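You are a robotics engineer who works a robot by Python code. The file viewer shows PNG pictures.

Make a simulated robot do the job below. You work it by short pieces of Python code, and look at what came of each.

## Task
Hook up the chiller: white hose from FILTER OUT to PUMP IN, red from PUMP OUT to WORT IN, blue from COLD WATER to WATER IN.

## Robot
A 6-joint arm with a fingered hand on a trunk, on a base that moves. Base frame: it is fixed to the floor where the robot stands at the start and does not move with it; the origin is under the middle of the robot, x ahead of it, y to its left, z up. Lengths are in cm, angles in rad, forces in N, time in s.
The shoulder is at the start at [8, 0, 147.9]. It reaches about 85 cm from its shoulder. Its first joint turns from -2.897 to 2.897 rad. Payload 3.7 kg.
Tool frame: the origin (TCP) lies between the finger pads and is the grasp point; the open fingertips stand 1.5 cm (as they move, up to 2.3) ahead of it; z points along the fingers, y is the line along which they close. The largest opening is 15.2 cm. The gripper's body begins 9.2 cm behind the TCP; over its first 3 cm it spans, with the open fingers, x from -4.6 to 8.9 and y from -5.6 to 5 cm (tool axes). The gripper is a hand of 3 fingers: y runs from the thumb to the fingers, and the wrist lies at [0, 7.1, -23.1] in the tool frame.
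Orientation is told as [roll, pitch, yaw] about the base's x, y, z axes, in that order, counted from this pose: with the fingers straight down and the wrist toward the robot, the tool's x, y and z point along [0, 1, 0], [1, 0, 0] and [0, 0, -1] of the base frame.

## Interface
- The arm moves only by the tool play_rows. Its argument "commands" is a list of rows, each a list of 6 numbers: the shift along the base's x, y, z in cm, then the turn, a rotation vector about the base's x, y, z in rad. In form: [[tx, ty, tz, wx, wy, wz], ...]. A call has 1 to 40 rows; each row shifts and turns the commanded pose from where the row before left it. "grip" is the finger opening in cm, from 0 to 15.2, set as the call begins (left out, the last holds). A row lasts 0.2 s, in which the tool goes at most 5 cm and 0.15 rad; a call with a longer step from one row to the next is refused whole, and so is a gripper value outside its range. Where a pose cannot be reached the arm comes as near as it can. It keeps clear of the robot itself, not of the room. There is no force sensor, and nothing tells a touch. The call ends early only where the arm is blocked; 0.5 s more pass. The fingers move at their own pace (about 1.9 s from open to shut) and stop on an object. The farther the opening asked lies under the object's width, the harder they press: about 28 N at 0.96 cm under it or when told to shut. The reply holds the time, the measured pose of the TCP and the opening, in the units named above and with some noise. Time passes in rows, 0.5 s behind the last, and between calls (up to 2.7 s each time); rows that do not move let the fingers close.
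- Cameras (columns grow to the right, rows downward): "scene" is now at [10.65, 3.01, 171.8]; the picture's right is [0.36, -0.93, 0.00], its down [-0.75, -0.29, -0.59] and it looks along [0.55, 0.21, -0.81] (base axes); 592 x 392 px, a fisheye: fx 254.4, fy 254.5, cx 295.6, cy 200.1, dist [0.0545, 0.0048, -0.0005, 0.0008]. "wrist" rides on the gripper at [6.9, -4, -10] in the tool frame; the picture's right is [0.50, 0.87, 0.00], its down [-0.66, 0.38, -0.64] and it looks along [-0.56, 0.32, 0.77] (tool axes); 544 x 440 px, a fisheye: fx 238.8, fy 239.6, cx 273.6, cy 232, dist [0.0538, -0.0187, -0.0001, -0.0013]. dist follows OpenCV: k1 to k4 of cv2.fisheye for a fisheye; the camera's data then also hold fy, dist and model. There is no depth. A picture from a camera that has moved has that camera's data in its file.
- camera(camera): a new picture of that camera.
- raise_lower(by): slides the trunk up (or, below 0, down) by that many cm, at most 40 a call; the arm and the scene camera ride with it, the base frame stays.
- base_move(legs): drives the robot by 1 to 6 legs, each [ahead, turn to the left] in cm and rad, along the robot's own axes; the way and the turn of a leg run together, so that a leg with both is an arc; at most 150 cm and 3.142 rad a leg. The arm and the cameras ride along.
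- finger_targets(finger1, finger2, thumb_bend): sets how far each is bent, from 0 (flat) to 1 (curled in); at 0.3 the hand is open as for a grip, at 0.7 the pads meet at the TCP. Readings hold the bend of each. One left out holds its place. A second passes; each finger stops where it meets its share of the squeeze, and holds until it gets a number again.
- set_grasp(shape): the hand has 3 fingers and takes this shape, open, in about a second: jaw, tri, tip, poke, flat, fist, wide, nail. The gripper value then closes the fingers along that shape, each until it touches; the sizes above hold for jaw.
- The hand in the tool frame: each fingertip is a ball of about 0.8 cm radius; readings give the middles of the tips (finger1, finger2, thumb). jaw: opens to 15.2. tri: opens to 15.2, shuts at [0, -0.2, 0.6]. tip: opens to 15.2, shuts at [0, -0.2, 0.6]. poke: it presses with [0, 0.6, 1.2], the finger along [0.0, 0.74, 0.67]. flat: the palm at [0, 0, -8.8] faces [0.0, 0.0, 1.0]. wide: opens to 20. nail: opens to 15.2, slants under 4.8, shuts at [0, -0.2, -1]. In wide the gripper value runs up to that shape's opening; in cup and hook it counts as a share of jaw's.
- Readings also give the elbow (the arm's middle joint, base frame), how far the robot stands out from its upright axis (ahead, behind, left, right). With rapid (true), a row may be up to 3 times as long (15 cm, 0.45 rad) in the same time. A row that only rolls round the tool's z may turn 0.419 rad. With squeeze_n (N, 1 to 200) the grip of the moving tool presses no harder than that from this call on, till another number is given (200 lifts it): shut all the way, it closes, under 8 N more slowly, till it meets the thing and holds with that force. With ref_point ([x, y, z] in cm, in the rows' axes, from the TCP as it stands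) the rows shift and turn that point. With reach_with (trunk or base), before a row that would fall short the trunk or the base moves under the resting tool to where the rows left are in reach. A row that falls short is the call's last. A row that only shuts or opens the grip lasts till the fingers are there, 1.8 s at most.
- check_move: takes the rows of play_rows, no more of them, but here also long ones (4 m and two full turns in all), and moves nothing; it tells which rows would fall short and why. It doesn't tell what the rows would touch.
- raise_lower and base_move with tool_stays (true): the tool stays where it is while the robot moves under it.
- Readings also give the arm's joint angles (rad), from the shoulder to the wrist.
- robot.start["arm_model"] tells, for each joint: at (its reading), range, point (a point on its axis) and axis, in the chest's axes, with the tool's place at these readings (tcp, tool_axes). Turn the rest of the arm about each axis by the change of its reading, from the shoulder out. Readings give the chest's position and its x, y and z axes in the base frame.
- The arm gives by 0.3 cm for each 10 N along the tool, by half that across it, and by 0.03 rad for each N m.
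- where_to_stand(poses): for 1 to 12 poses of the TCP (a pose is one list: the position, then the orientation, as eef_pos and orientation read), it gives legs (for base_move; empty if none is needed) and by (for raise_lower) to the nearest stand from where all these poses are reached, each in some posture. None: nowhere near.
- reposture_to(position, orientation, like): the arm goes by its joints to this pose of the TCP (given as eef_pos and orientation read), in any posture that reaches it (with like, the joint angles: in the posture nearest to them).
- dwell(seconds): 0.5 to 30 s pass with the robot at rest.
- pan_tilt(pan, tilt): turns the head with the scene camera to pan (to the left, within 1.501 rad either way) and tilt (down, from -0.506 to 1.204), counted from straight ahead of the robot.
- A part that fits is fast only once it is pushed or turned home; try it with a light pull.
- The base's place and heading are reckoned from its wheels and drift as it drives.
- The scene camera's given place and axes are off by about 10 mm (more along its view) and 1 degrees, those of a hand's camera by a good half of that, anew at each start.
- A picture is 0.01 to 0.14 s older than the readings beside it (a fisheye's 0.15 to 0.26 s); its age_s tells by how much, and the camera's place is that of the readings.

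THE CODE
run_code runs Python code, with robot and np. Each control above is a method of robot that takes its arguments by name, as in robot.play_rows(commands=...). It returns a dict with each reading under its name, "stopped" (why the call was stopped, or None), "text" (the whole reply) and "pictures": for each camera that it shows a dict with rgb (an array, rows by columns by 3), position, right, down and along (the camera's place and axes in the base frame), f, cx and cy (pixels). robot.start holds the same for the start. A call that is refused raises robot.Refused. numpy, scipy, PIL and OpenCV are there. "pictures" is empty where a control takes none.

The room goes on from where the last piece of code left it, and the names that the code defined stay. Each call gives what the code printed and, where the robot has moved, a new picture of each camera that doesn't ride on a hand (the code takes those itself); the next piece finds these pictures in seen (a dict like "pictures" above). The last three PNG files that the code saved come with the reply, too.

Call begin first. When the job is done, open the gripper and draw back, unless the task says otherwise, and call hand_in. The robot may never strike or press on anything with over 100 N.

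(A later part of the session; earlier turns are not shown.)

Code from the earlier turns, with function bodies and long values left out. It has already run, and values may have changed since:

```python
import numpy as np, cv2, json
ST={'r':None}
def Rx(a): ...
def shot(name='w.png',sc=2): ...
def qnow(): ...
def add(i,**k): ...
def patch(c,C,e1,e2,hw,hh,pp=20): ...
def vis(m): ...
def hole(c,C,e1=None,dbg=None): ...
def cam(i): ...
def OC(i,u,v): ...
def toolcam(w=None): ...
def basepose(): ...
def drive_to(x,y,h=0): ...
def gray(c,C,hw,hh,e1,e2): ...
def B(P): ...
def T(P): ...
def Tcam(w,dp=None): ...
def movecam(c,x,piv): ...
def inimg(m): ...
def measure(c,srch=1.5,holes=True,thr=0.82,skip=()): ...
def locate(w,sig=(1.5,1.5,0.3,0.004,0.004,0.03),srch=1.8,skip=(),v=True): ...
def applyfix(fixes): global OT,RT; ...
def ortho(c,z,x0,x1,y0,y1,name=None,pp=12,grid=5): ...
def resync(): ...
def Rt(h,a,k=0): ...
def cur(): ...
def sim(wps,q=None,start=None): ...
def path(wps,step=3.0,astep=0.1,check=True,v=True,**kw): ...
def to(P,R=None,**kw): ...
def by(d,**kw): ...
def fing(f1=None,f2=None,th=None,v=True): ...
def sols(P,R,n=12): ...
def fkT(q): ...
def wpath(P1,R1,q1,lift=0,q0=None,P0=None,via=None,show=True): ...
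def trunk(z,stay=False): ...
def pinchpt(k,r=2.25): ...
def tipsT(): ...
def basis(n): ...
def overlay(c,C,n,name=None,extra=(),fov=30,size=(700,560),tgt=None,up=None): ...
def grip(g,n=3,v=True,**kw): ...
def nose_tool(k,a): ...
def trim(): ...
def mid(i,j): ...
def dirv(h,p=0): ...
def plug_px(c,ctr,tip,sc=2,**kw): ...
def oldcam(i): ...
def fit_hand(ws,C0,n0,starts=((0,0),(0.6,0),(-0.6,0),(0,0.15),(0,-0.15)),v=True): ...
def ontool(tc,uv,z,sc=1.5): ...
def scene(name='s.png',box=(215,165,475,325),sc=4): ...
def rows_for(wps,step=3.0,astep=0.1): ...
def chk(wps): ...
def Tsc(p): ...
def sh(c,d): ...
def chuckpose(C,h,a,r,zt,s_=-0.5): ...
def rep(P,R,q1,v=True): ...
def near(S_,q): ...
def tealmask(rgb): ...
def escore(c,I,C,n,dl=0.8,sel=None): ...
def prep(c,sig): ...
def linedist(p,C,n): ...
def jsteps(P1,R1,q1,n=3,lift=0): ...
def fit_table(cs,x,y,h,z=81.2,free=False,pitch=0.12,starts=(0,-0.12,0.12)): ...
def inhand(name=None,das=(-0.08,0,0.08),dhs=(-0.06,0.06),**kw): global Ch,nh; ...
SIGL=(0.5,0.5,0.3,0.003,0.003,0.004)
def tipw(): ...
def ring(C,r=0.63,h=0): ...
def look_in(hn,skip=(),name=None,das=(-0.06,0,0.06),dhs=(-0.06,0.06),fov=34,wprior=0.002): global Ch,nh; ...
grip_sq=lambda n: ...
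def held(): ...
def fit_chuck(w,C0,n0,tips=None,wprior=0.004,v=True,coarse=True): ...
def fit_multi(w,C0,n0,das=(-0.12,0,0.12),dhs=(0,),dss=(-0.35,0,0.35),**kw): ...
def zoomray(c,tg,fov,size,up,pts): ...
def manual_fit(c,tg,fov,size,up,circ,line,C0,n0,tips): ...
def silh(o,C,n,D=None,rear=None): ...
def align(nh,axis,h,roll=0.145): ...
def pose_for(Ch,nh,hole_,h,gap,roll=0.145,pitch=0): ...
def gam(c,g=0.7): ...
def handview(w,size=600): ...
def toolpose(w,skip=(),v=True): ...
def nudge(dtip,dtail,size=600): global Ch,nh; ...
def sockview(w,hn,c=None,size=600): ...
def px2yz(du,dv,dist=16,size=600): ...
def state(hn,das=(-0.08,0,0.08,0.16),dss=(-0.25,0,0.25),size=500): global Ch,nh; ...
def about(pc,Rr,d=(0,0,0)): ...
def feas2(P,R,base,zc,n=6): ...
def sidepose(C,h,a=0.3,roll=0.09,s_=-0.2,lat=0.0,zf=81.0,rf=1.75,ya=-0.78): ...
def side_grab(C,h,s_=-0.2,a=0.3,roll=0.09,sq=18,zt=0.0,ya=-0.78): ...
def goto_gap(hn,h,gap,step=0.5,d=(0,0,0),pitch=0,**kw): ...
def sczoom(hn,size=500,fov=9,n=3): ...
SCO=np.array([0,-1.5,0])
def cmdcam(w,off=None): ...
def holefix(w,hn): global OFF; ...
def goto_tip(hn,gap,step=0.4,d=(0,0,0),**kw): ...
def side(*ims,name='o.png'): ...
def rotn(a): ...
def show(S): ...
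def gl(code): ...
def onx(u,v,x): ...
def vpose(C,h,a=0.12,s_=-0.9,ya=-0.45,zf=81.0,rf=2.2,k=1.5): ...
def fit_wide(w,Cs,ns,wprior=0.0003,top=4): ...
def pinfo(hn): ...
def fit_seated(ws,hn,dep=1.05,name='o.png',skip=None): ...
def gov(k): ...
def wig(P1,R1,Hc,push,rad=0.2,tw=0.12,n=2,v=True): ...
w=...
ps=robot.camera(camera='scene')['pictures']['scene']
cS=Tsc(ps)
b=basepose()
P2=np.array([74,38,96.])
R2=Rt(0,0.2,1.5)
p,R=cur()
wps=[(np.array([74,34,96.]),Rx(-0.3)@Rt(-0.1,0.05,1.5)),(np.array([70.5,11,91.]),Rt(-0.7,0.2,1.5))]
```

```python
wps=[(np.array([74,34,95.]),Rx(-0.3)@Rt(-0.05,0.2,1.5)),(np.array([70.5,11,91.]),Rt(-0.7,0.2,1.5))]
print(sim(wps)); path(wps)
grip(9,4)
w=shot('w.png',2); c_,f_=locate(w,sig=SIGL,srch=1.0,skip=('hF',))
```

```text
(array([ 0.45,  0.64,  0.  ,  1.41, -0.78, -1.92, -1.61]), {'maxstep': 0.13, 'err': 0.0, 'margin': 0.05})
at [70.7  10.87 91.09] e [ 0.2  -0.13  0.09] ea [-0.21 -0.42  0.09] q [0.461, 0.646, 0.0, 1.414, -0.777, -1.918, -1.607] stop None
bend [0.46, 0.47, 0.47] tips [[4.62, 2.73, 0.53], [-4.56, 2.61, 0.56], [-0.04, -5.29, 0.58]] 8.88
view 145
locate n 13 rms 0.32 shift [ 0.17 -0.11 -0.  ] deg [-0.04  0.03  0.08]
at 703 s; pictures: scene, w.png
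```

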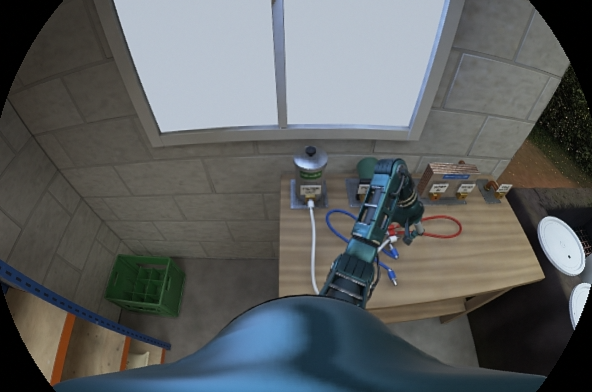

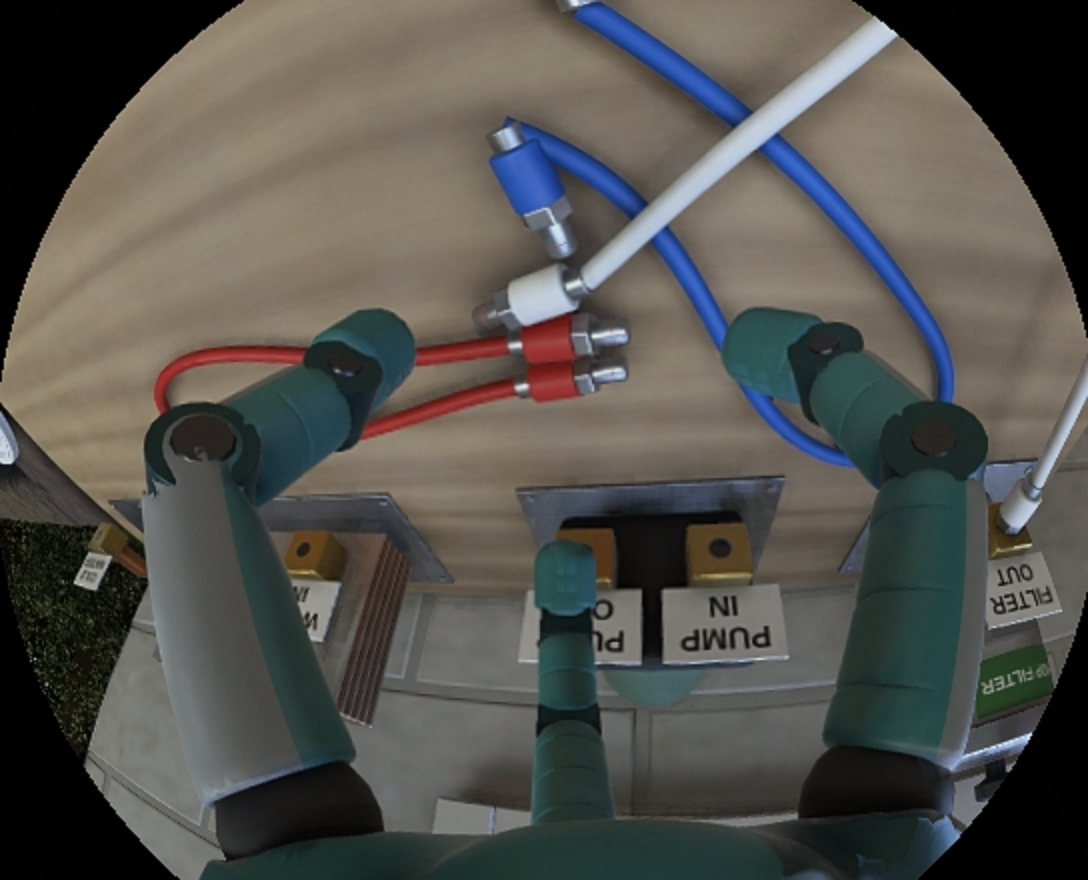

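```python
ortho(c_,81.5,58,88,0,34,'o.png',pp=28,grid=2)
Cw,nw_,hw=plug_px(c_,(537,296),(478,318),free=True)
```

```text
plug [71.62  8.76 81.28] h -69.0 pitch 2.5 score 0.360
at 703 s; pictures: o.png
```

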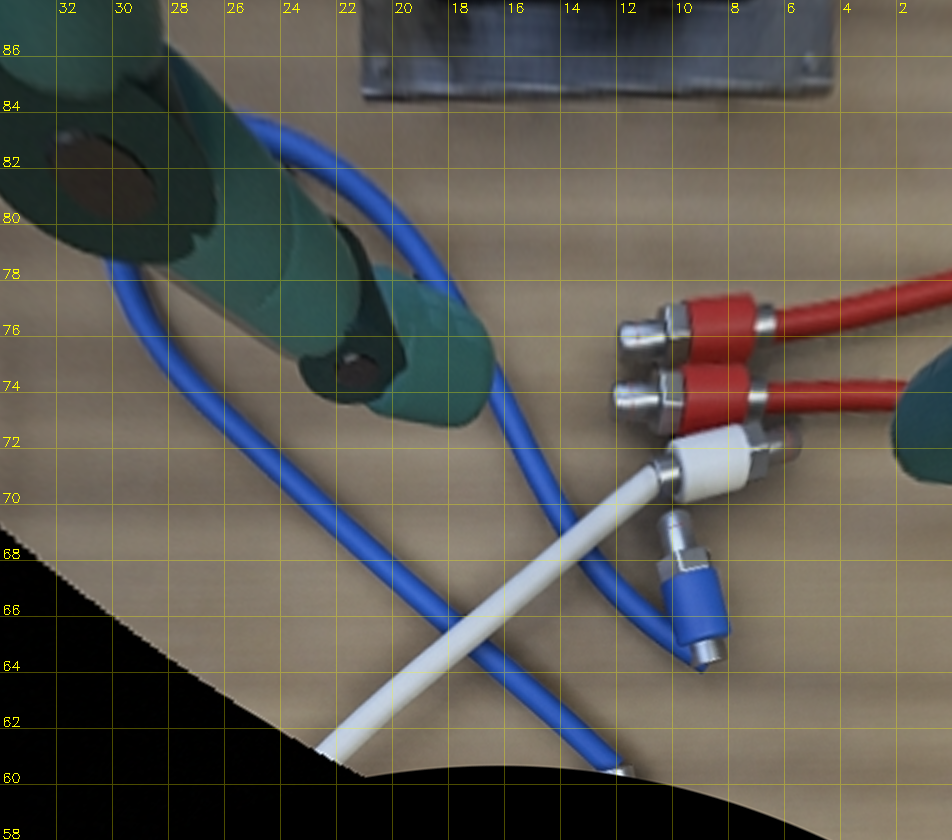

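```python
cA=c_
hh=np.radians(-49)
Pg,Rgr=vpose([62,21.2],hh,a=0.12,s_=0,ya=-0.45,zf=86)
print(sim([(Pg,Rgr)])); to(Pg,Rgr); grip(4.5,4)
w=shot('w.png',2); cB,f_=locate(w,sig=SIGL,srch=1.0,skip=('hF',))
side(ortho(cA,81.6,55,72,12,30,None,pp=28,grid=2),ortho(cB,81.6,55,72,12,30,None,pp=28,grid=2))
```

```text
(array([ 0.36,  0.29,  0.  ,  1.74, -0.79, -2.01, -1.47]), {'maxstep': 0.06, 'err': 5.39, 'margin': 0.0})
Traceback (most recent call last):
  File "code155", line 4, in <module>
    print(sim([(Pg,Rgr)])); to(Pg,Rgr); grip(4.5,4)
                            ~~^^^^^^^^
  File "code22", line 31, in to
    def to(P,R=None,**kw): return path([(np.array(P,float),cur()[1] if R is None else R)],**kw)
                                  ~~~~^^^^^^^^^^^^^^^^^^^^^^^^^^^^^^^^^^^^^^^^^^^^^^^^^^^^^^^^^
  File "code22", line 19, in path
    if i['err']>0.1 or i['maxstep']>0.6: raise Exception('path bad %s %s'%(q,i))
                                         ^^^^^^^^^^^^^^^^^^^^^^^^^^^^^^^^^^^^^^^
Exception: path bad [ 0.36  0.29  0.    1.74 -0.79 -2.01 -1.47] {'maxstep': 0.06, 'err': 5.39, 'margin': 0.0}
at 703 s; pictures: none, as the robot has not moved
```

```python
def scanz(poses,b=None,zs=range(112,148,3),q=None):
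    b=basepose() if b is None else b; q=qnow() if q is None else q
    for zc in zs:
        out=[]
        for P_,R_ in poses:
            S=feas2(P_,R_,b,zc); S=[s for s in S if np.abs(s-q).max()<2.0]
            if not len(S): out.append('  --  '); continue
            s=near(S,q); out.append('q4 %.2f q6 %.2f q7 %.1f'%(s[3],s[5],s[6]))
        print(zc,' | '.join(out))
ps_=[vpose([62,21.2],hh,a=0.25,s_=0,zf=z_) for z_ in (81.5,88)]+[vpose([63.5,27],-0.25,a=0.25,s_=0,zf=z_) for z_ in (88,81.5)]
scanz(ps_,zs=range(127,148,3))
```

```text
127   --   |   --   |   --   | q4 2.03 q6 -1.86 q7 -1.7
130   --   |   --   | q4 2.11 q6 -1.96 q7 -1.8 | q4 1.95 q6 -1.78 q7 -1.7
133 q4 1.66 q6 -1.98 q7 -1.2 |   --   | q4 2.04 q6 -1.87 q7 -1.8 | q4 1.86 q6 -1.69 q7 -1.6
136 q4 1.56 q6 -1.90 q7 -1.1 |   --   | q4 1.96 q6 -1.79 q7 -1.7 | q4 1.76 q6 -1.61 q7 -1.5
139 q4 1.45 q6 -1.81 q7 -1.0 | q4 1.68 q6 -1.99 q7 -1.2 | q4 1.87 q6 -1.71 q7 -1.6 | q4 1.65 q6 -1.52 q7 -1.4
142 q4 1.32 q6 -1.72 q7 -1.0 | q4 1.58 q6 -1.91 q7 -1.1 | q4 1.78 q6 -1.62 q7 -1.5 | q4 1.53 q6 -1.44 q7 -1.4
145 q4 1.17 q6 -1.63 q7 -0.9 | q4 1.47 q6 -1.83 q7 -1.1 | q4 1.67 q6 -1.54 q7 -1.4 | q4 1.40 q6 -1.35 q7 -1.3
at 703 s; pictures: none, as the robot has not moved
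```

```python
trunk(142)
Pg,Rgr=vpose([62,21.2],hh,a=0.25,s_=0,ya=-0.45,zf=86)
print(sim([(Pg,Rgr)])); to(Pg,Rgr); grip(4.5,4)
w=shot('w.png',2); cB,f_=locate(w,sig=SIGL,srch=1.0,skip=('hF',))
side(ortho(cA,81.6,55,72,12,30,None,pp=28,grid=2),ortho(cB,81.6,55,72,12,30,None,pp=28,grid=2))
```

```text
chest [10.45, 45.07, 142.34] None [ 70.51  10.67 103.57]
(array([ 0.28,  0.2 ,  0.  ,  1.5 , -0.74, -1.84, -1.08]), {'maxstep': 0.07, 'err': 0.0, 'margin': 0.08})
at [62.39 21.29 86.96] e [ 0.15 -0.31 -0.1 ] ea [-0.28 -0.47  0.22] q [0.288, 0.201, 0.0, 1.489, -0.735, -1.824, -1.077] stop None
bend [0.58, 0.59, 0.58] tips [[2.64, 1.47, 0.61], [-2.57, 1.51, 0.56], [-0.07, -3.18, 0.58]] 4.49
view 146
locate n 5 rms 0.21 shift [ 0.07 -0.03 -0.07] deg [-0.05  0.01  0.03]
at 710 s; pictures: scene, w.png, o.png
```

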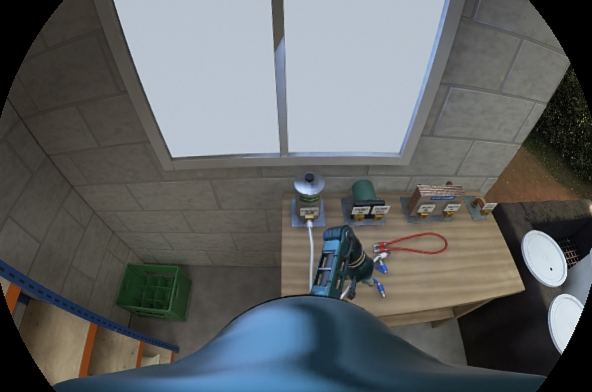

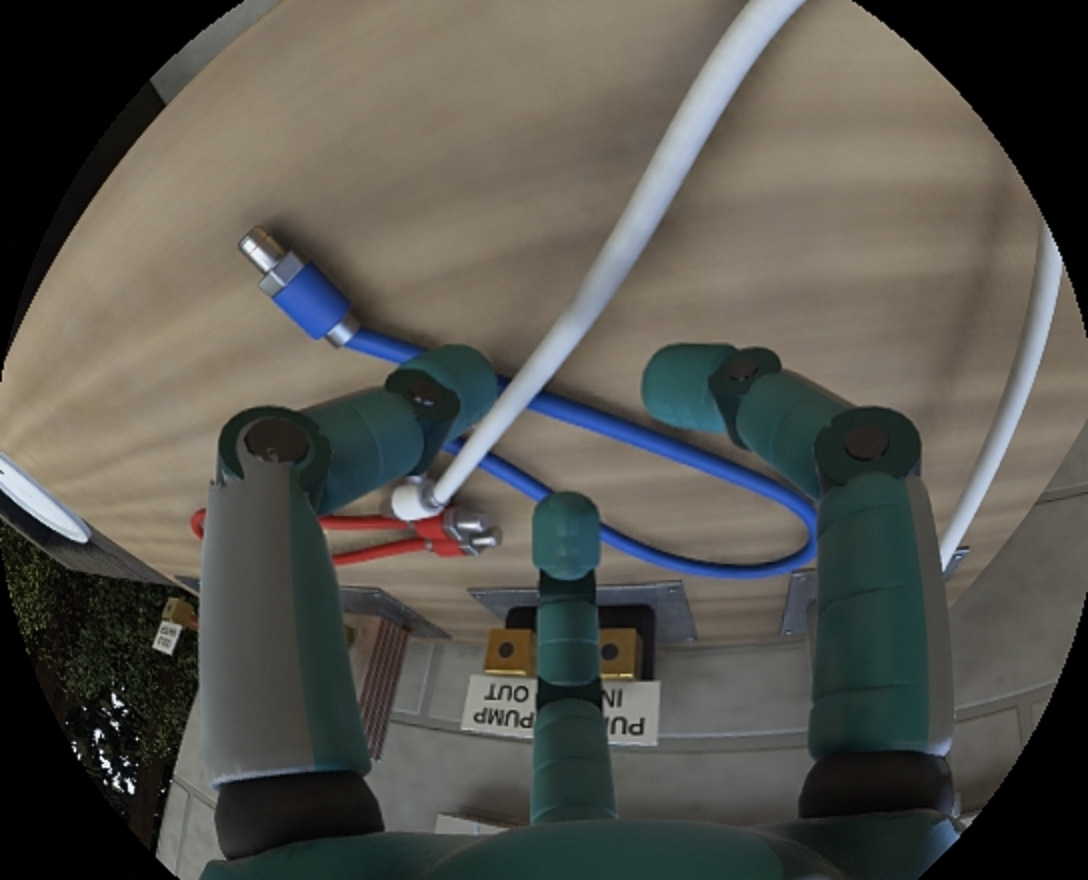

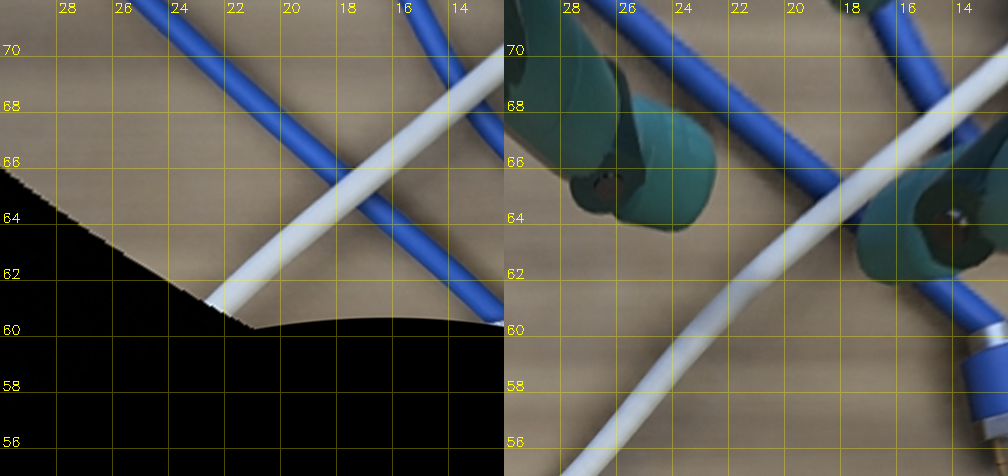

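```python
trim()
Pg,Rgr=vpose([62,21.3],np.radians(-46),a=0.25,s_=0,ya=-0.6,zf=81.3,rf=1.6)
to(Pg,Rgr,step=1.0); grip(0,8,squeeze_n=10); print(tipsT())
by([0,0,2.5],step=0.7); w=shot('w.png',2); print(ST['r']['fingertips'])
```

```text
at [62.45 21.57 82.28] e [ 0.12 -0.26  0.05] ea [-0.21 -0.36 -0.03] q [0.279, 0.204, 0.0, 1.309, -0.719, -1.667, -0.988] stop None
bend [0.69, 0.66, 0.68] tips [[0.88, 0.49, 0.75], [-1.37, 0.76, 0.76], [-0.03, -1.29, 0.6]] 0.73
[[62.42 22.34 81.18]
 [64.13 20.96 81.74]
 [61.73 20.5  81.55]]
at [62.5  21.48 84.69] e [ 0.17 -0.34 -0.04] ea [-0.21 -0.36 -0.09] q [0.279, 0.192, 0.0, 1.421, -0.728, -1.74, -1.054] stop None
view 147
[[0.92, 0.51, 0.62], [-1.37, 0.76, 0.76], [-0.03, -1.29, 0.6]]
at 716 s; pictures: scene, w.png
```

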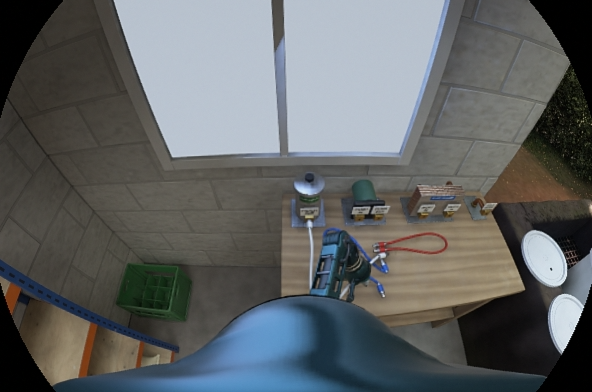

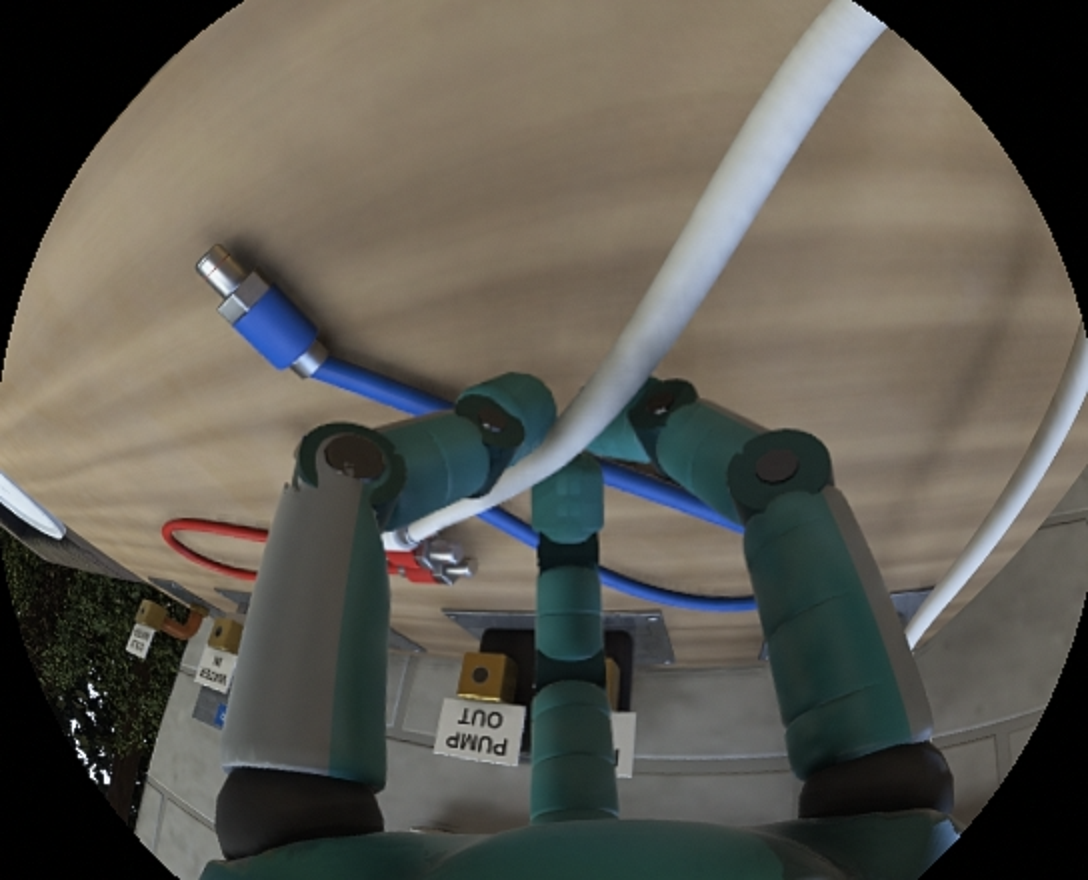

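```python
p,R=cur(); R2=Rt(np.radians(-35),0.35,1.5); wps=[(p+[-0.5,0.5,7],R2)]
print(sim(wps)); path(wps,step=1.0)
w=shot('w.png',2); ps=scene('s.png',box=(270,190,470,320),sc=5)
```

```text
(array([ 0.26,  0.07,  0.  ,  1.82, -0.78, -1.76, -1.32]), {'maxstep': 0.15, 'err': 0.0, 'margin': 0.24})
at [61.83 22.24 91.65] e [ 0.   -0.09 -0.08] ea [ 0.07 -0.19 -0.26] q [0.262, 0.068, 0.0, 1.82, -0.782, -1.758, -1.316] stop None
view 148
at 719 s; pictures: scene, w.png, s.png
```

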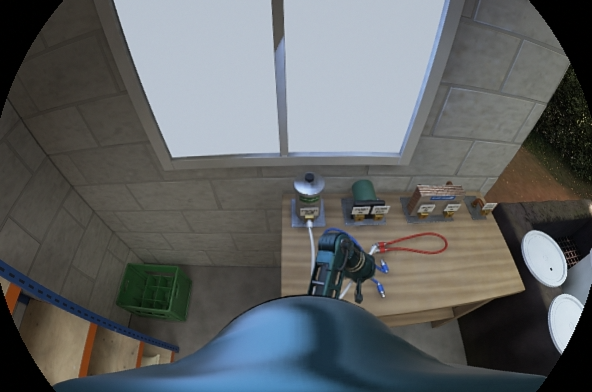

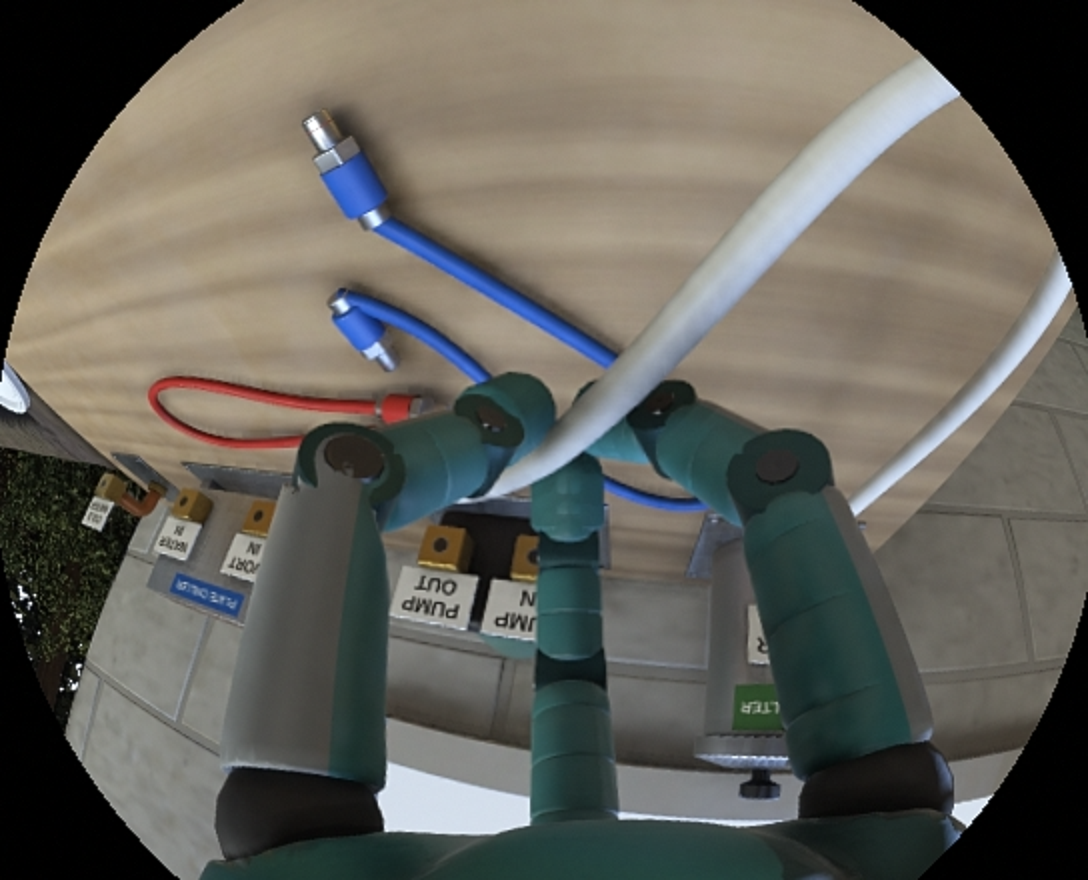

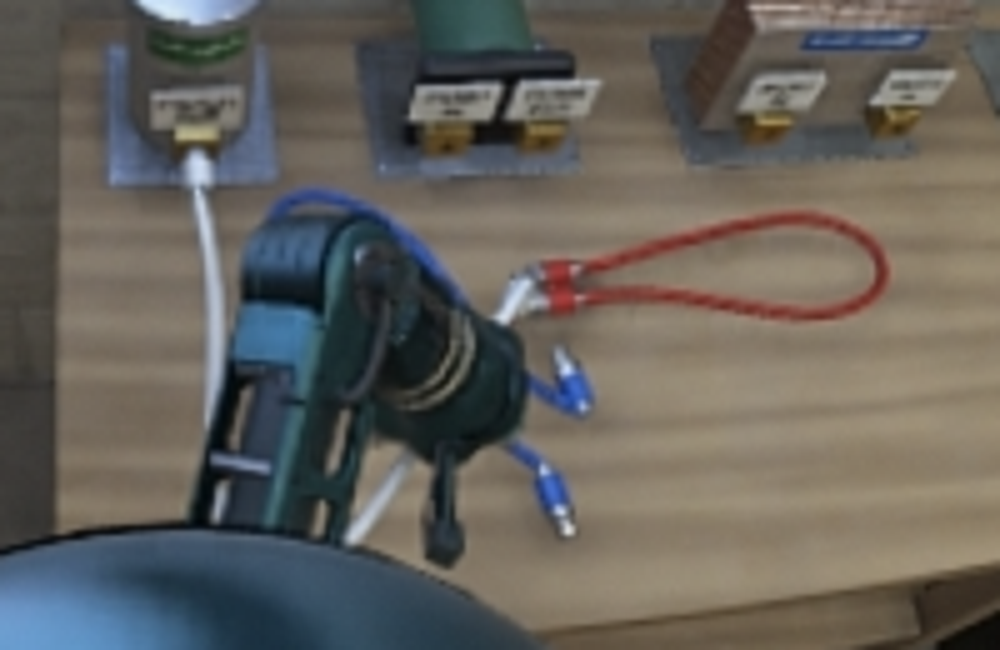

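```python
wps=[(np.array([65.5,29,91.]),Rt(0.2,0.3,1.5)),(np.array([65.5,29,88.]),Rt(0.2,0.28,1.5))]
print(sim(wps)); path(wps,step=1.0,astep=0.06)
w=shot('w2.png',1.5)
wps=[(np.array([63,29,86.]),Rt(0.2,0.25,1.5)),(np.array([61,29,82.8]),Rt(0.2,0.15,1.5))]
print(sim(wps)); path(wps,step=0.8,astep=0.06)
w=shot('w.png',2); print(ST['r']['fingertips'])
```

```text
(array([ 0.21, -0.  ,  0.  ,  1.78, -0.55, -1.27, -1.87]), {'maxstep': 0.06, 'err': 0.0, 'margin': 0.28})
at [65.54 28.87 87.93] e [ 0.04 -0.13 -0.07] ea [ 0.19 -0.66  0.15] q [0.216, -0.005, 0.0, 1.782, -0.538, -1.253, -1.873] stop None
view 149
(array([ 0.2 , -0.05,  0.  ,  1.66, -0.61, -1.23, -1.84]), {'maxstep': 0.06, 'err': 0.0, 'margin': 0.76})
at [61.06 28.77 82.61] e [ 0.06 -0.23 -0.19] ea [-0.19 -0.21 -0.25] q [0.204, -0.051, 0.0, 1.658, -0.613, -1.22, -1.834] stop None
view 150
[[0.77, 0.49, 0.62], [-1.12, 0.68, 0.59], [-0.04, -1.34, 0.57]]
at 728 s; pictures: scene, w2.png, w.png
```

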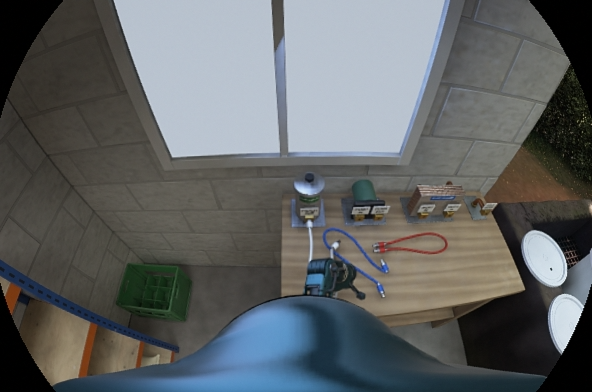

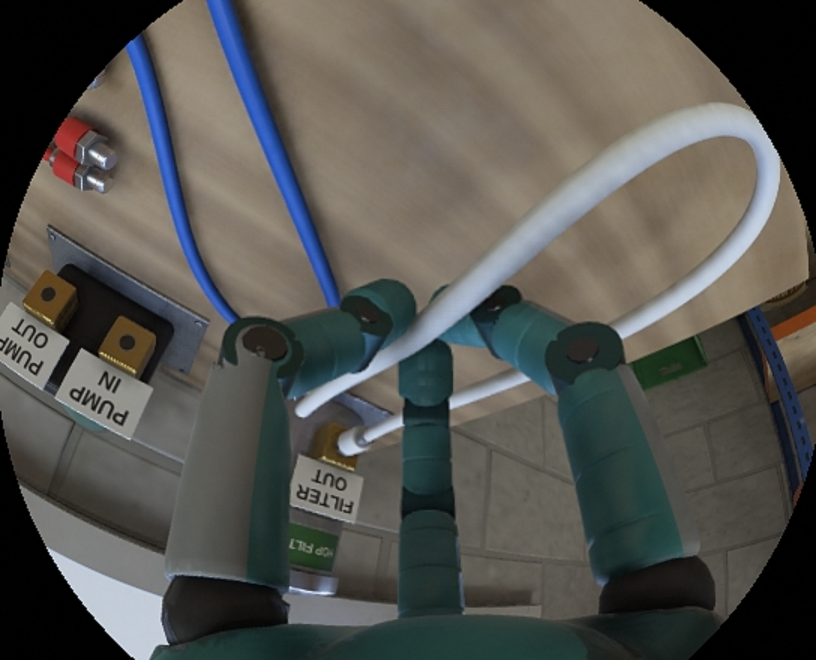

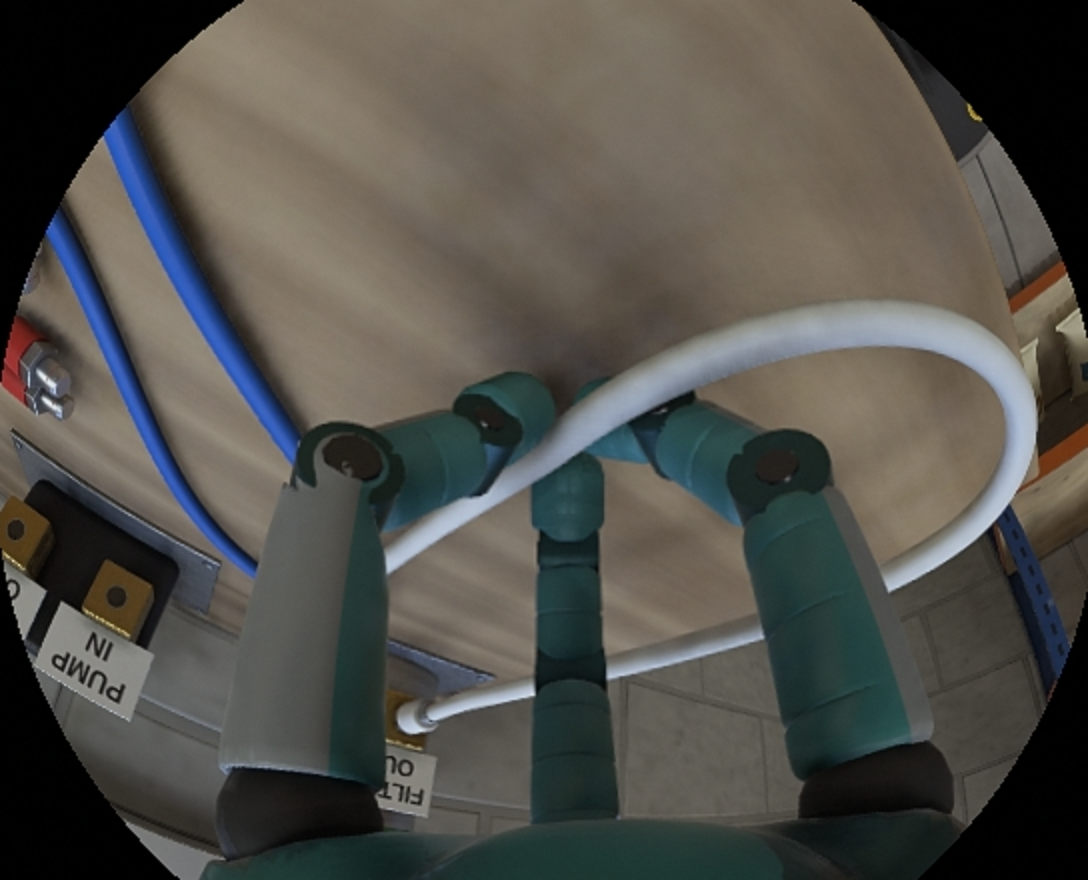

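```python
by([0,0,-0.9],step=0.5); grip(4.5,5); by([0,0,6],step=1.5)
wps=[(np.array([74,25.5,88.5]),Rt(0.0,0.2,1.5))]; print(sim(wps)); path(wps); grip(8,4)
w=shot('w.png',2); c_,f_=locate(w,sig=SIGL,srch=1.0,skip=('hF',))
ortho(c_,81.2,62,88,10,42,'o.png',pp=26,grid=2)
```

```text
at [61.1  28.76 81.81] e [ 0.1  -0.24 -0.09] ea [-0.19 -0.21 -0.25] q [0.202, -0.047, 0.0, 1.62, -0.623, -1.194, -1.81] stop None
bend [0.64, 0.65, 0.6] tips [[1.77, 1.0, 0.35], [-1.64, 0.9, 0.58], [0.01, -2.56, 0.49]] 3.48
at [61.15 28.72 87.77] e [ 0.15 -0.28 -0.13] ea [-0.06 -0.3  -0.31] q [0.204, -0.049, 0.0, 1.848, -0.583, -1.379, -1.948] stop None
(array([ 0.19,  0.35,  0.  ,  1.34, -0.65, -1.37, -1.68]), {'maxstep': 0.11, 'err': 0.0, 'margin': 0.61})
at [74.02 25.36 88.54] e [ 0.02 -0.14  0.04] ea [-0.06 -0.46  0.26] q [0.199, 0.353, 0.0, 1.335, -0.651, -1.363, -1.688] stop None
bend [0.49, 0.49, 0.49] tips [[4.06, 2.37, 0.53], [-4.07, 2.44, 0.59], [-0.05, -4.8, 0.67]] 7.91
view 151
locate n 6 rms 0.06 shift [-0.02  0.01 -0.02] deg [-0.01 -0.02  0.07]
at 736 s; pictures: scene, w.png, o.png
```

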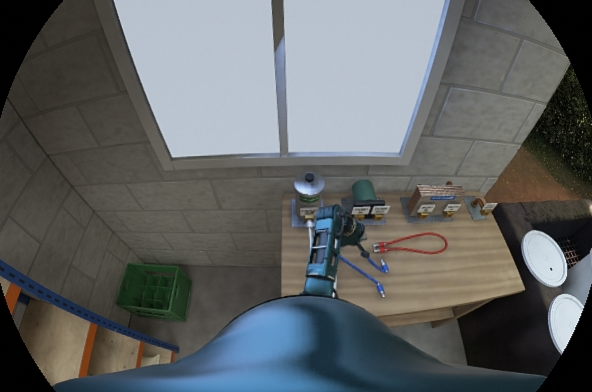

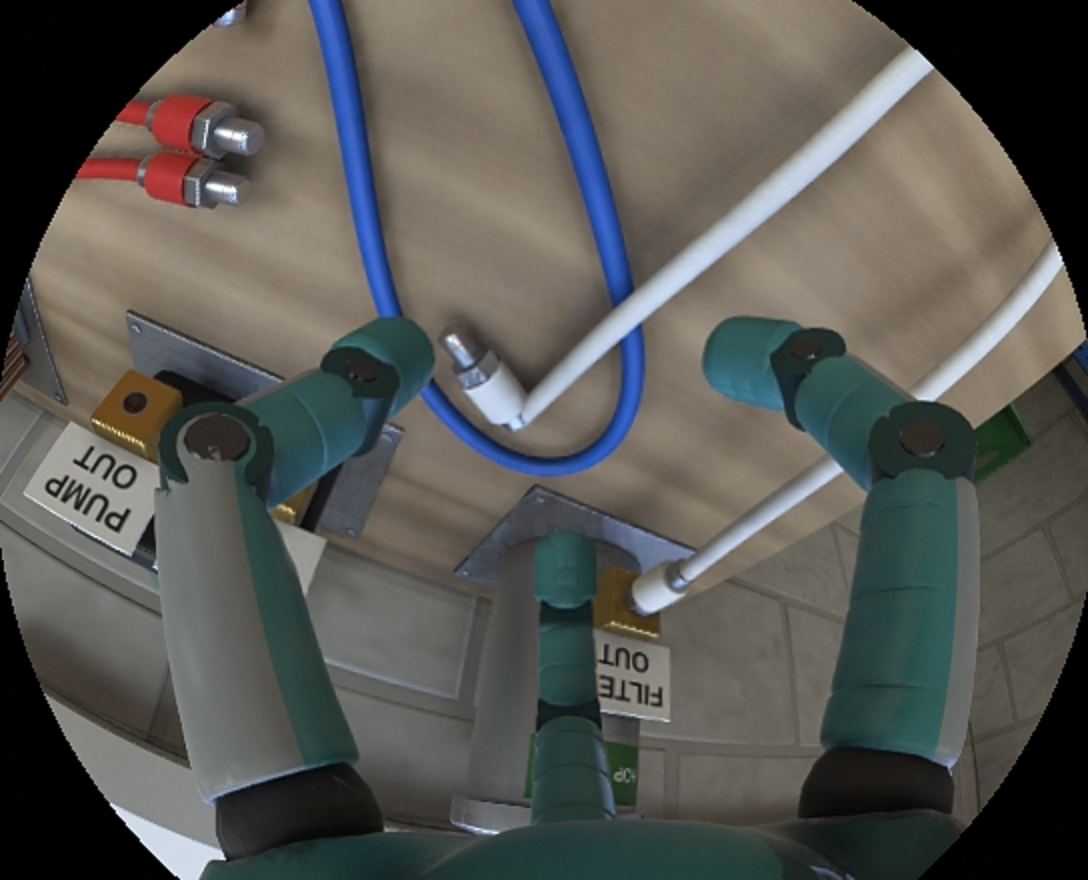

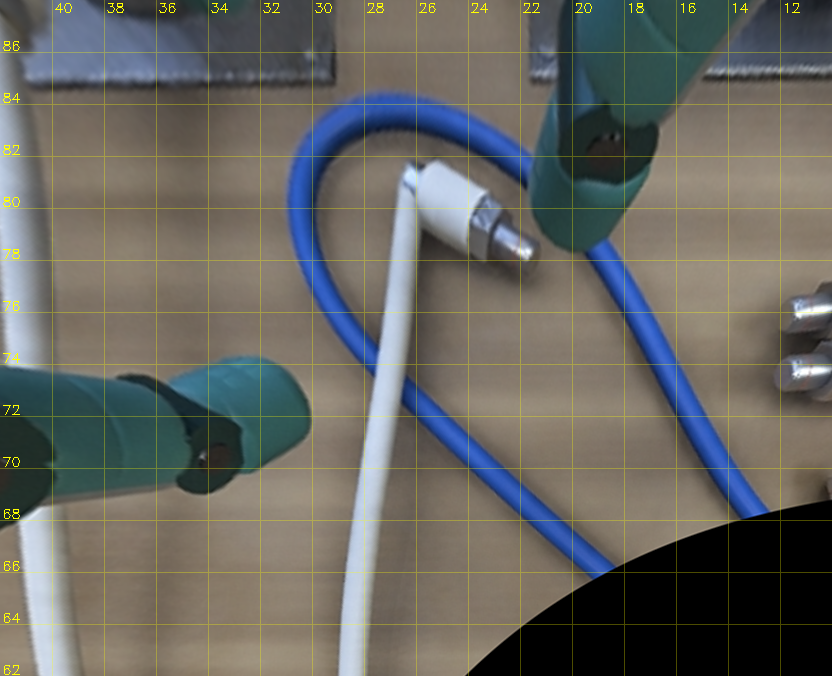

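```python
ps_=[vpose([79,25],-0.3,a=0.2,zf=81),(np.array([82.2,17.7,85.8]),Rx(-0.2)@Rt(0,0.08,1.5)),(np.array([77,17.7,85.8]),Rx(-0.2)@Rt(0,0.08,1.5)),(np.array([82.2,9.7,85.8]),Rt(0,0.15,1.5))]
for by_ in (24,18):
    print('base y',by_); scanz(ps_,b=np.array([20.5,by_,0]),zs=range(120,140,4))
```

```text
base y 24
120   --   | q4 1.21 q6 -1.86 q7 -1.8 | q4 1.53 q6 -1.95 q7 -2.0 | q4 1.33 q6 -1.78 q7 -1.9
124   --   | q4 1.13 q6 -1.79 q7 -1.7 | q4 1.46 q6 -1.89 q7 -1.8 | q4 1.26 q6 -1.70 q7 -1.9
128 q4 1.21 q6 -1.93 q7 -1.2 | q4 1.02 q6 -1.71 q7 -1.6 | q4 1.36 q6 -1.82 q7 -1.7 | q4 1.17 q6 -1.60 q7 -1.8
132 q4 1.07 q6 -1.82 q7 -1.1 | q4 0.86 q6 -1.61 q7 -1.5 | q4 1.25 q6 -1.73 q7 -1.6 | q4 1.04 q6 -1.49 q7 -1.7
136 q4 0.87 q6 -1.69 q7 -1.0 | q4 0.61 q6 -1.49 q7 -1.3 | q4 1.10 q6 -1.64 q7 -1.5 | q4 0.88 q6 -1.37 q7 -1.6
base y 18
120   --   | q4 1.15 q6 -1.92 q7 -1.7 |   --   | q4 1.36 q6 -1.86 q7 -1.9
124   --   | q4 1.06 q6 -1.85 q7 -1.6 | q4 1.40 q6 -1.97 q7 -1.8 | q4 1.29 q6 -1.78 q7 -1.8
128 q4 1.10 q6 -1.97 q7 -1.1 | q4 0.94 q6 -1.77 q7 -1.5 | q4 1.30 q6 -1.89 q7 -1.6 | q4 1.20 q6 -1.68 q7 -1.7
132 q4 0.95 q6 -1.85 q7 -1.0 | q4 0.76 q6 -1.67 q7 -1.4 | q4 1.18 q6 -1.81 q7 -1.5 | q4 1.08 q6 -1.58 q7 -1.6
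136 q4 0.71 q6 -1.70 q7 -0.9 | q4 0.41 q6 -1.51 q7 -1.2 | q4 1.03 q6 -1.72 q7 -1.4 | q4 0.92 q6 -1.46 q7 -1.5
at 736 s; pictures: none, as the robot has not moved
```

```python
grip(5,3)
wps=[(np.array([70,27,104.]),Rt(0.0,0.3,1.5))]; print(sim(wps)); path(wps)
drive_to(20.3,20,0); resync(); print(T(ST['p']))
w=shot('w.png',2); c_,f_=locate(w,skip=('hF',))
```

```text
bend [0.57, 0.57, 0.57] tips [[2.84, 1.63, 0.59], [-2.82, 1.61, 0.54], [-0.05, -3.35, 0.58]] 4.86
(array([ 0.19,  0.31,  0.  ,  2.02, -0.64, -1.81, -1.99]), {'maxstep': 0.11, 'err': 0.0, 'margin': 0.19})
at [ 70.12  26.75 103.95] e [ 0.12 -0.25 -0.05] ea [-0.23 -0.4   0.03] q [0.194, 0.3, 0.0, 2.014, -0.637, -1.798, -1.991] stop None
None [20.3  20.37  0.02] [54.8, 26.8, 30.4, 30.4]
[ 69.85   6.79 103.9 ]
view 152
locate n 12 rms 0.12 shift [ 0.23  0.12 -0.04] deg [ 0.07 -0.02  0.23]
at 749 s; pictures: scene, w.png
```

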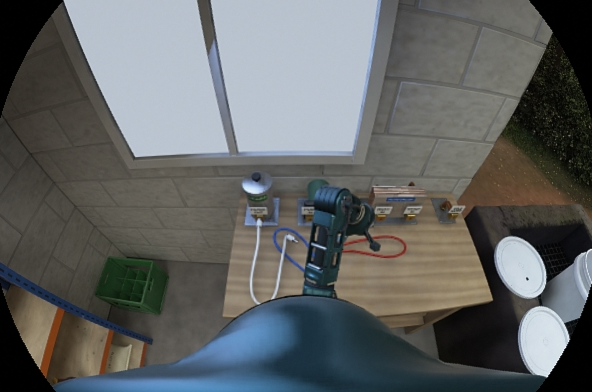

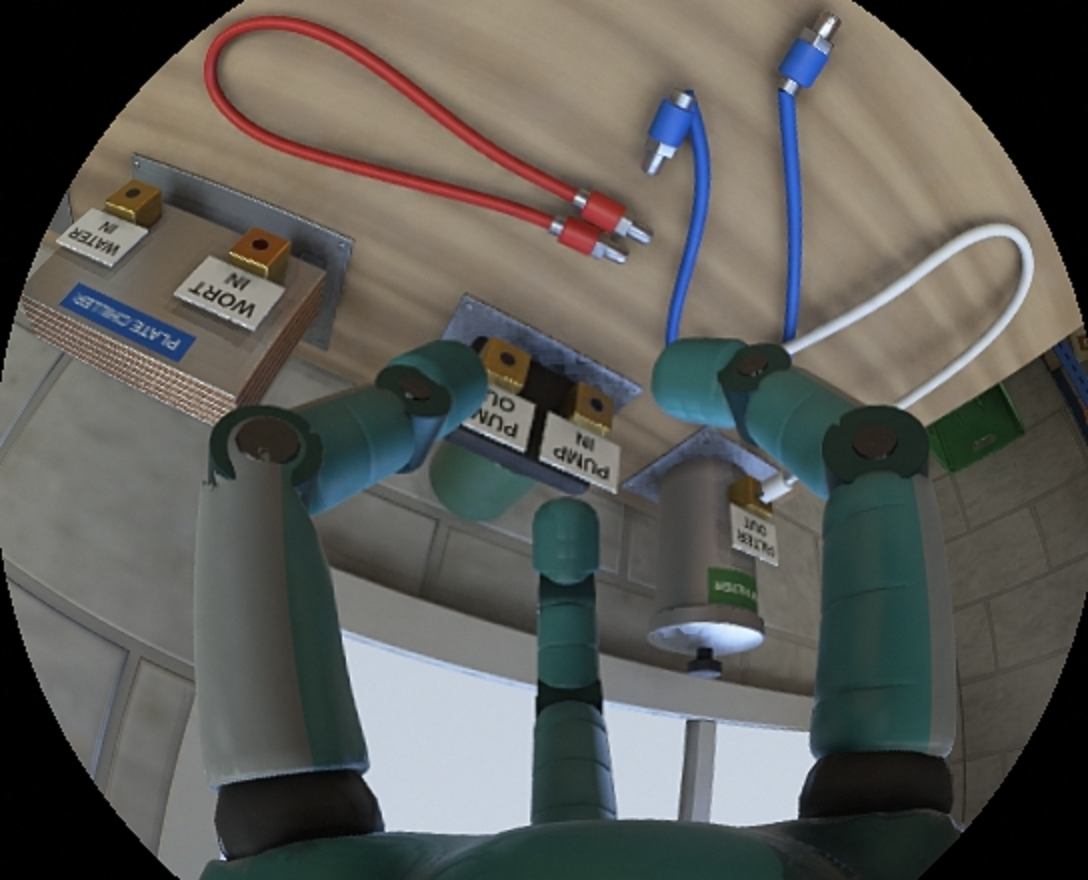

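```python
applyfix([f_]); resync()
hh=np.radians(28)
Pg,Rgr=vpose([74,16.3],hh,a=0.03,s_=0,ya=-0.5,zf=86,rf=1.6)
print(sim([(Pg,Rgr)])); to(Pg,Rgr); grip(4.0,3)
w=shot('w.png',2); c_,f_=locate(w,sig=SIGL,skip=('hF',))
ortho(c_,80.75,62,88,4,32,'o.png',pp=26,grid=2)
scanz([(np.array([72,14,100.]),Rt(0.5,0.2,1.5)),(np.array([62,0,103.]),Rt(0.8,0.2,1.5)),(np.array([57,-25,90.]),Rt(1.0,0.1,1.5)),(np.array([57,-28,82.]),Rt(1.0,0.1,1.5))],zs=range(130,148,4))
```

```text
frame 0.23957025877267332 [-0.08 -0.21 -0.01]
(array([-0.05,  0.35,  0.  ,  1.28, -0.63, -1.33, -1.94]), {'maxstep': 0.1, 'err': 0.0, 'margin': 0.25})
at [73.89 16.61 86.46] e [ 0.14 -0.12 -0.18] ea [-0.02 -0.21  0.17] q [-0.051, 0.354, 0.0, 1.279, -0.632, -1.323, -1.934] stop None
bend [0.6, 0.6, 0.6] tips [[2.19, 1.35, 0.55], [-2.32, 1.25, 0.54], [-0.04, -2.73, 0.61]] 3.82
view 153
locate n 4 rms 0.05 shift [-0.13 -0.03  0.01] deg [ 0.04 -0.01 -0.03]
130 q4 2.09 q6 -1.98 q7 -2.4 |   --   |   --   |   --  
134 q4 2.05 q6 -1.87 q7 -2.4 | q4 2.27 q6 -1.95 q7 -2.9 |   --   |   --  
138 q4 1.99 q6 -1.75 q7 -2.3 | q4 2.22 q6 -1.80 q7 -2.9 |   --   |   --  
142 q4 1.91 q6 -1.62 q7 -2.2 | q4 2.15 q6 -1.65 q7 -2.9 |   --   |   --  
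146 q4 1.81 q6 -1.50 q7 -2.2 | q4 2.07 q6 -1.49 q7 -2.9 |   --   |   --
at 753 s; pictures: scene, w.png, o.png
```

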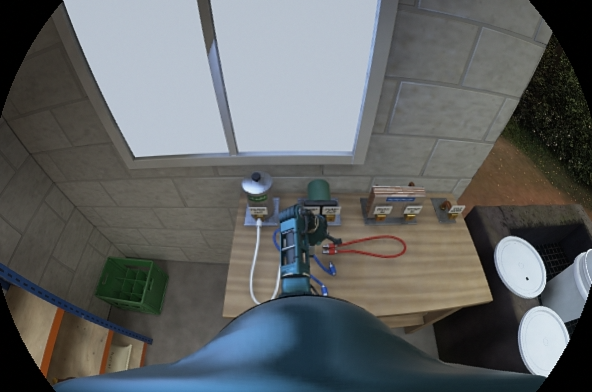

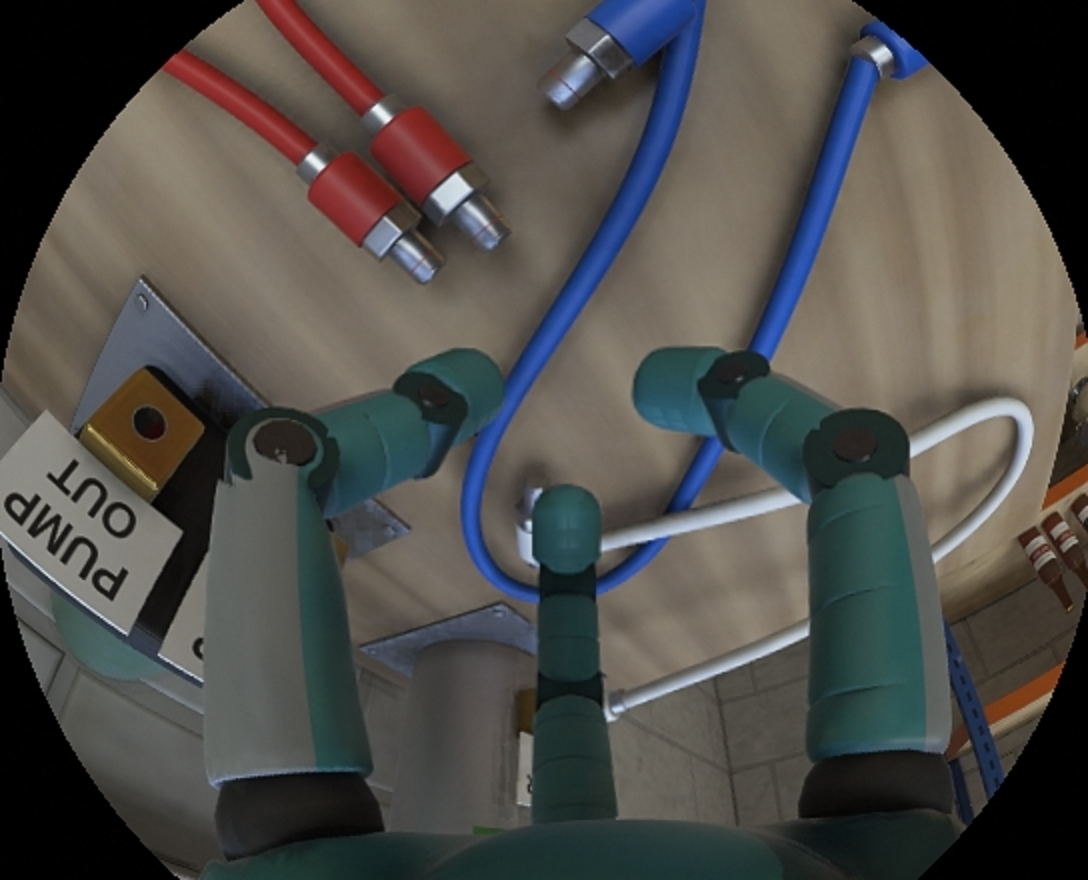

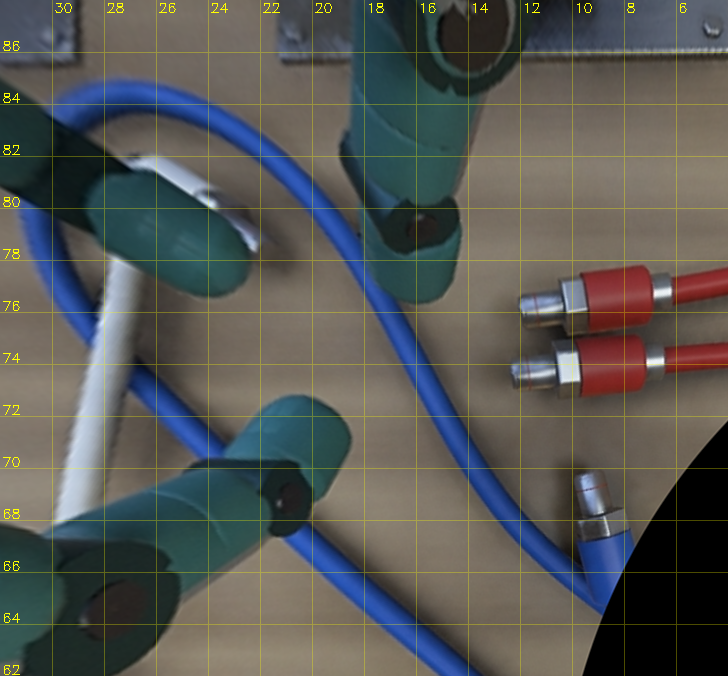

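```python
trim()
Pg,Rgr=vpose([74,16.05],hh,a=0.03,s_=0,ya=-0.45,zf=80.95,rf=1.6)
to(Pg+[0,0,1],Rgr,step=1.0,v=False); to(Pg,Rgr,step=0.4); grip(0,8,squeeze_n=12); print(tipsT())
by([0,0,3],step=0.7); print(ST['r']['fingertips'])
wps=[(np.array([72.5,14.5,96.]),Rt(0.45,0.15,1.5))]; print(sim(wps)); path(wps,step=1.2)
w=shot('w.png',2); print(ST['r']['fingertips'])
```

```text
at [73.77 16.45 81.61] e [-0.    0.01  0.02] ea [-0.02 -0.21  0.17] q [-0.042, 0.386, 0.0, 1.038, -0.674, -1.152, -1.806] stop None
bend [0.68, 0.67, 0.68] tips [[1.07, 0.56, 0.54], [-1.07, 0.77, 0.74], [-0.03, -1.36, 0.71]] 0.64
[[72.82 16.36 81.03]
 [74.61 17.55 80.9 ]
 [74.69 15.18 80.91]]
at [73.75 16.44 84.66] e [-0.03  0.    0.07] ea [ 0.03 -0.31  0.17] q [-0.04, 0.356, 0.0, 1.201, -0.642, -1.255, -1.894] stop None
[[1.07, 0.56, 0.54], [-1.07, 0.77, 0.74], [-0.03, -1.36, 0.71]]
(array([ 0.03,  0.28,  0.  ,  1.75, -0.55, -1.55, -2.11]), {'maxstep': 0.13, 'err': 0.0, 'margin': 0.46})
at [72.58 14.49 96.07] e [ 0.08 -0.01  0.07] ea [-0.25  0.39  0.04] q [0.03, 0.286, 0.0, 1.738, -0.55, -1.552, -2.119] stop None
view 154
[[1.0, 0.58, 0.59], [-0.89, 0.47, 0.69], [0.01, -1.48, 0.72]]
at 762 s; pictures: scene, w.png
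```

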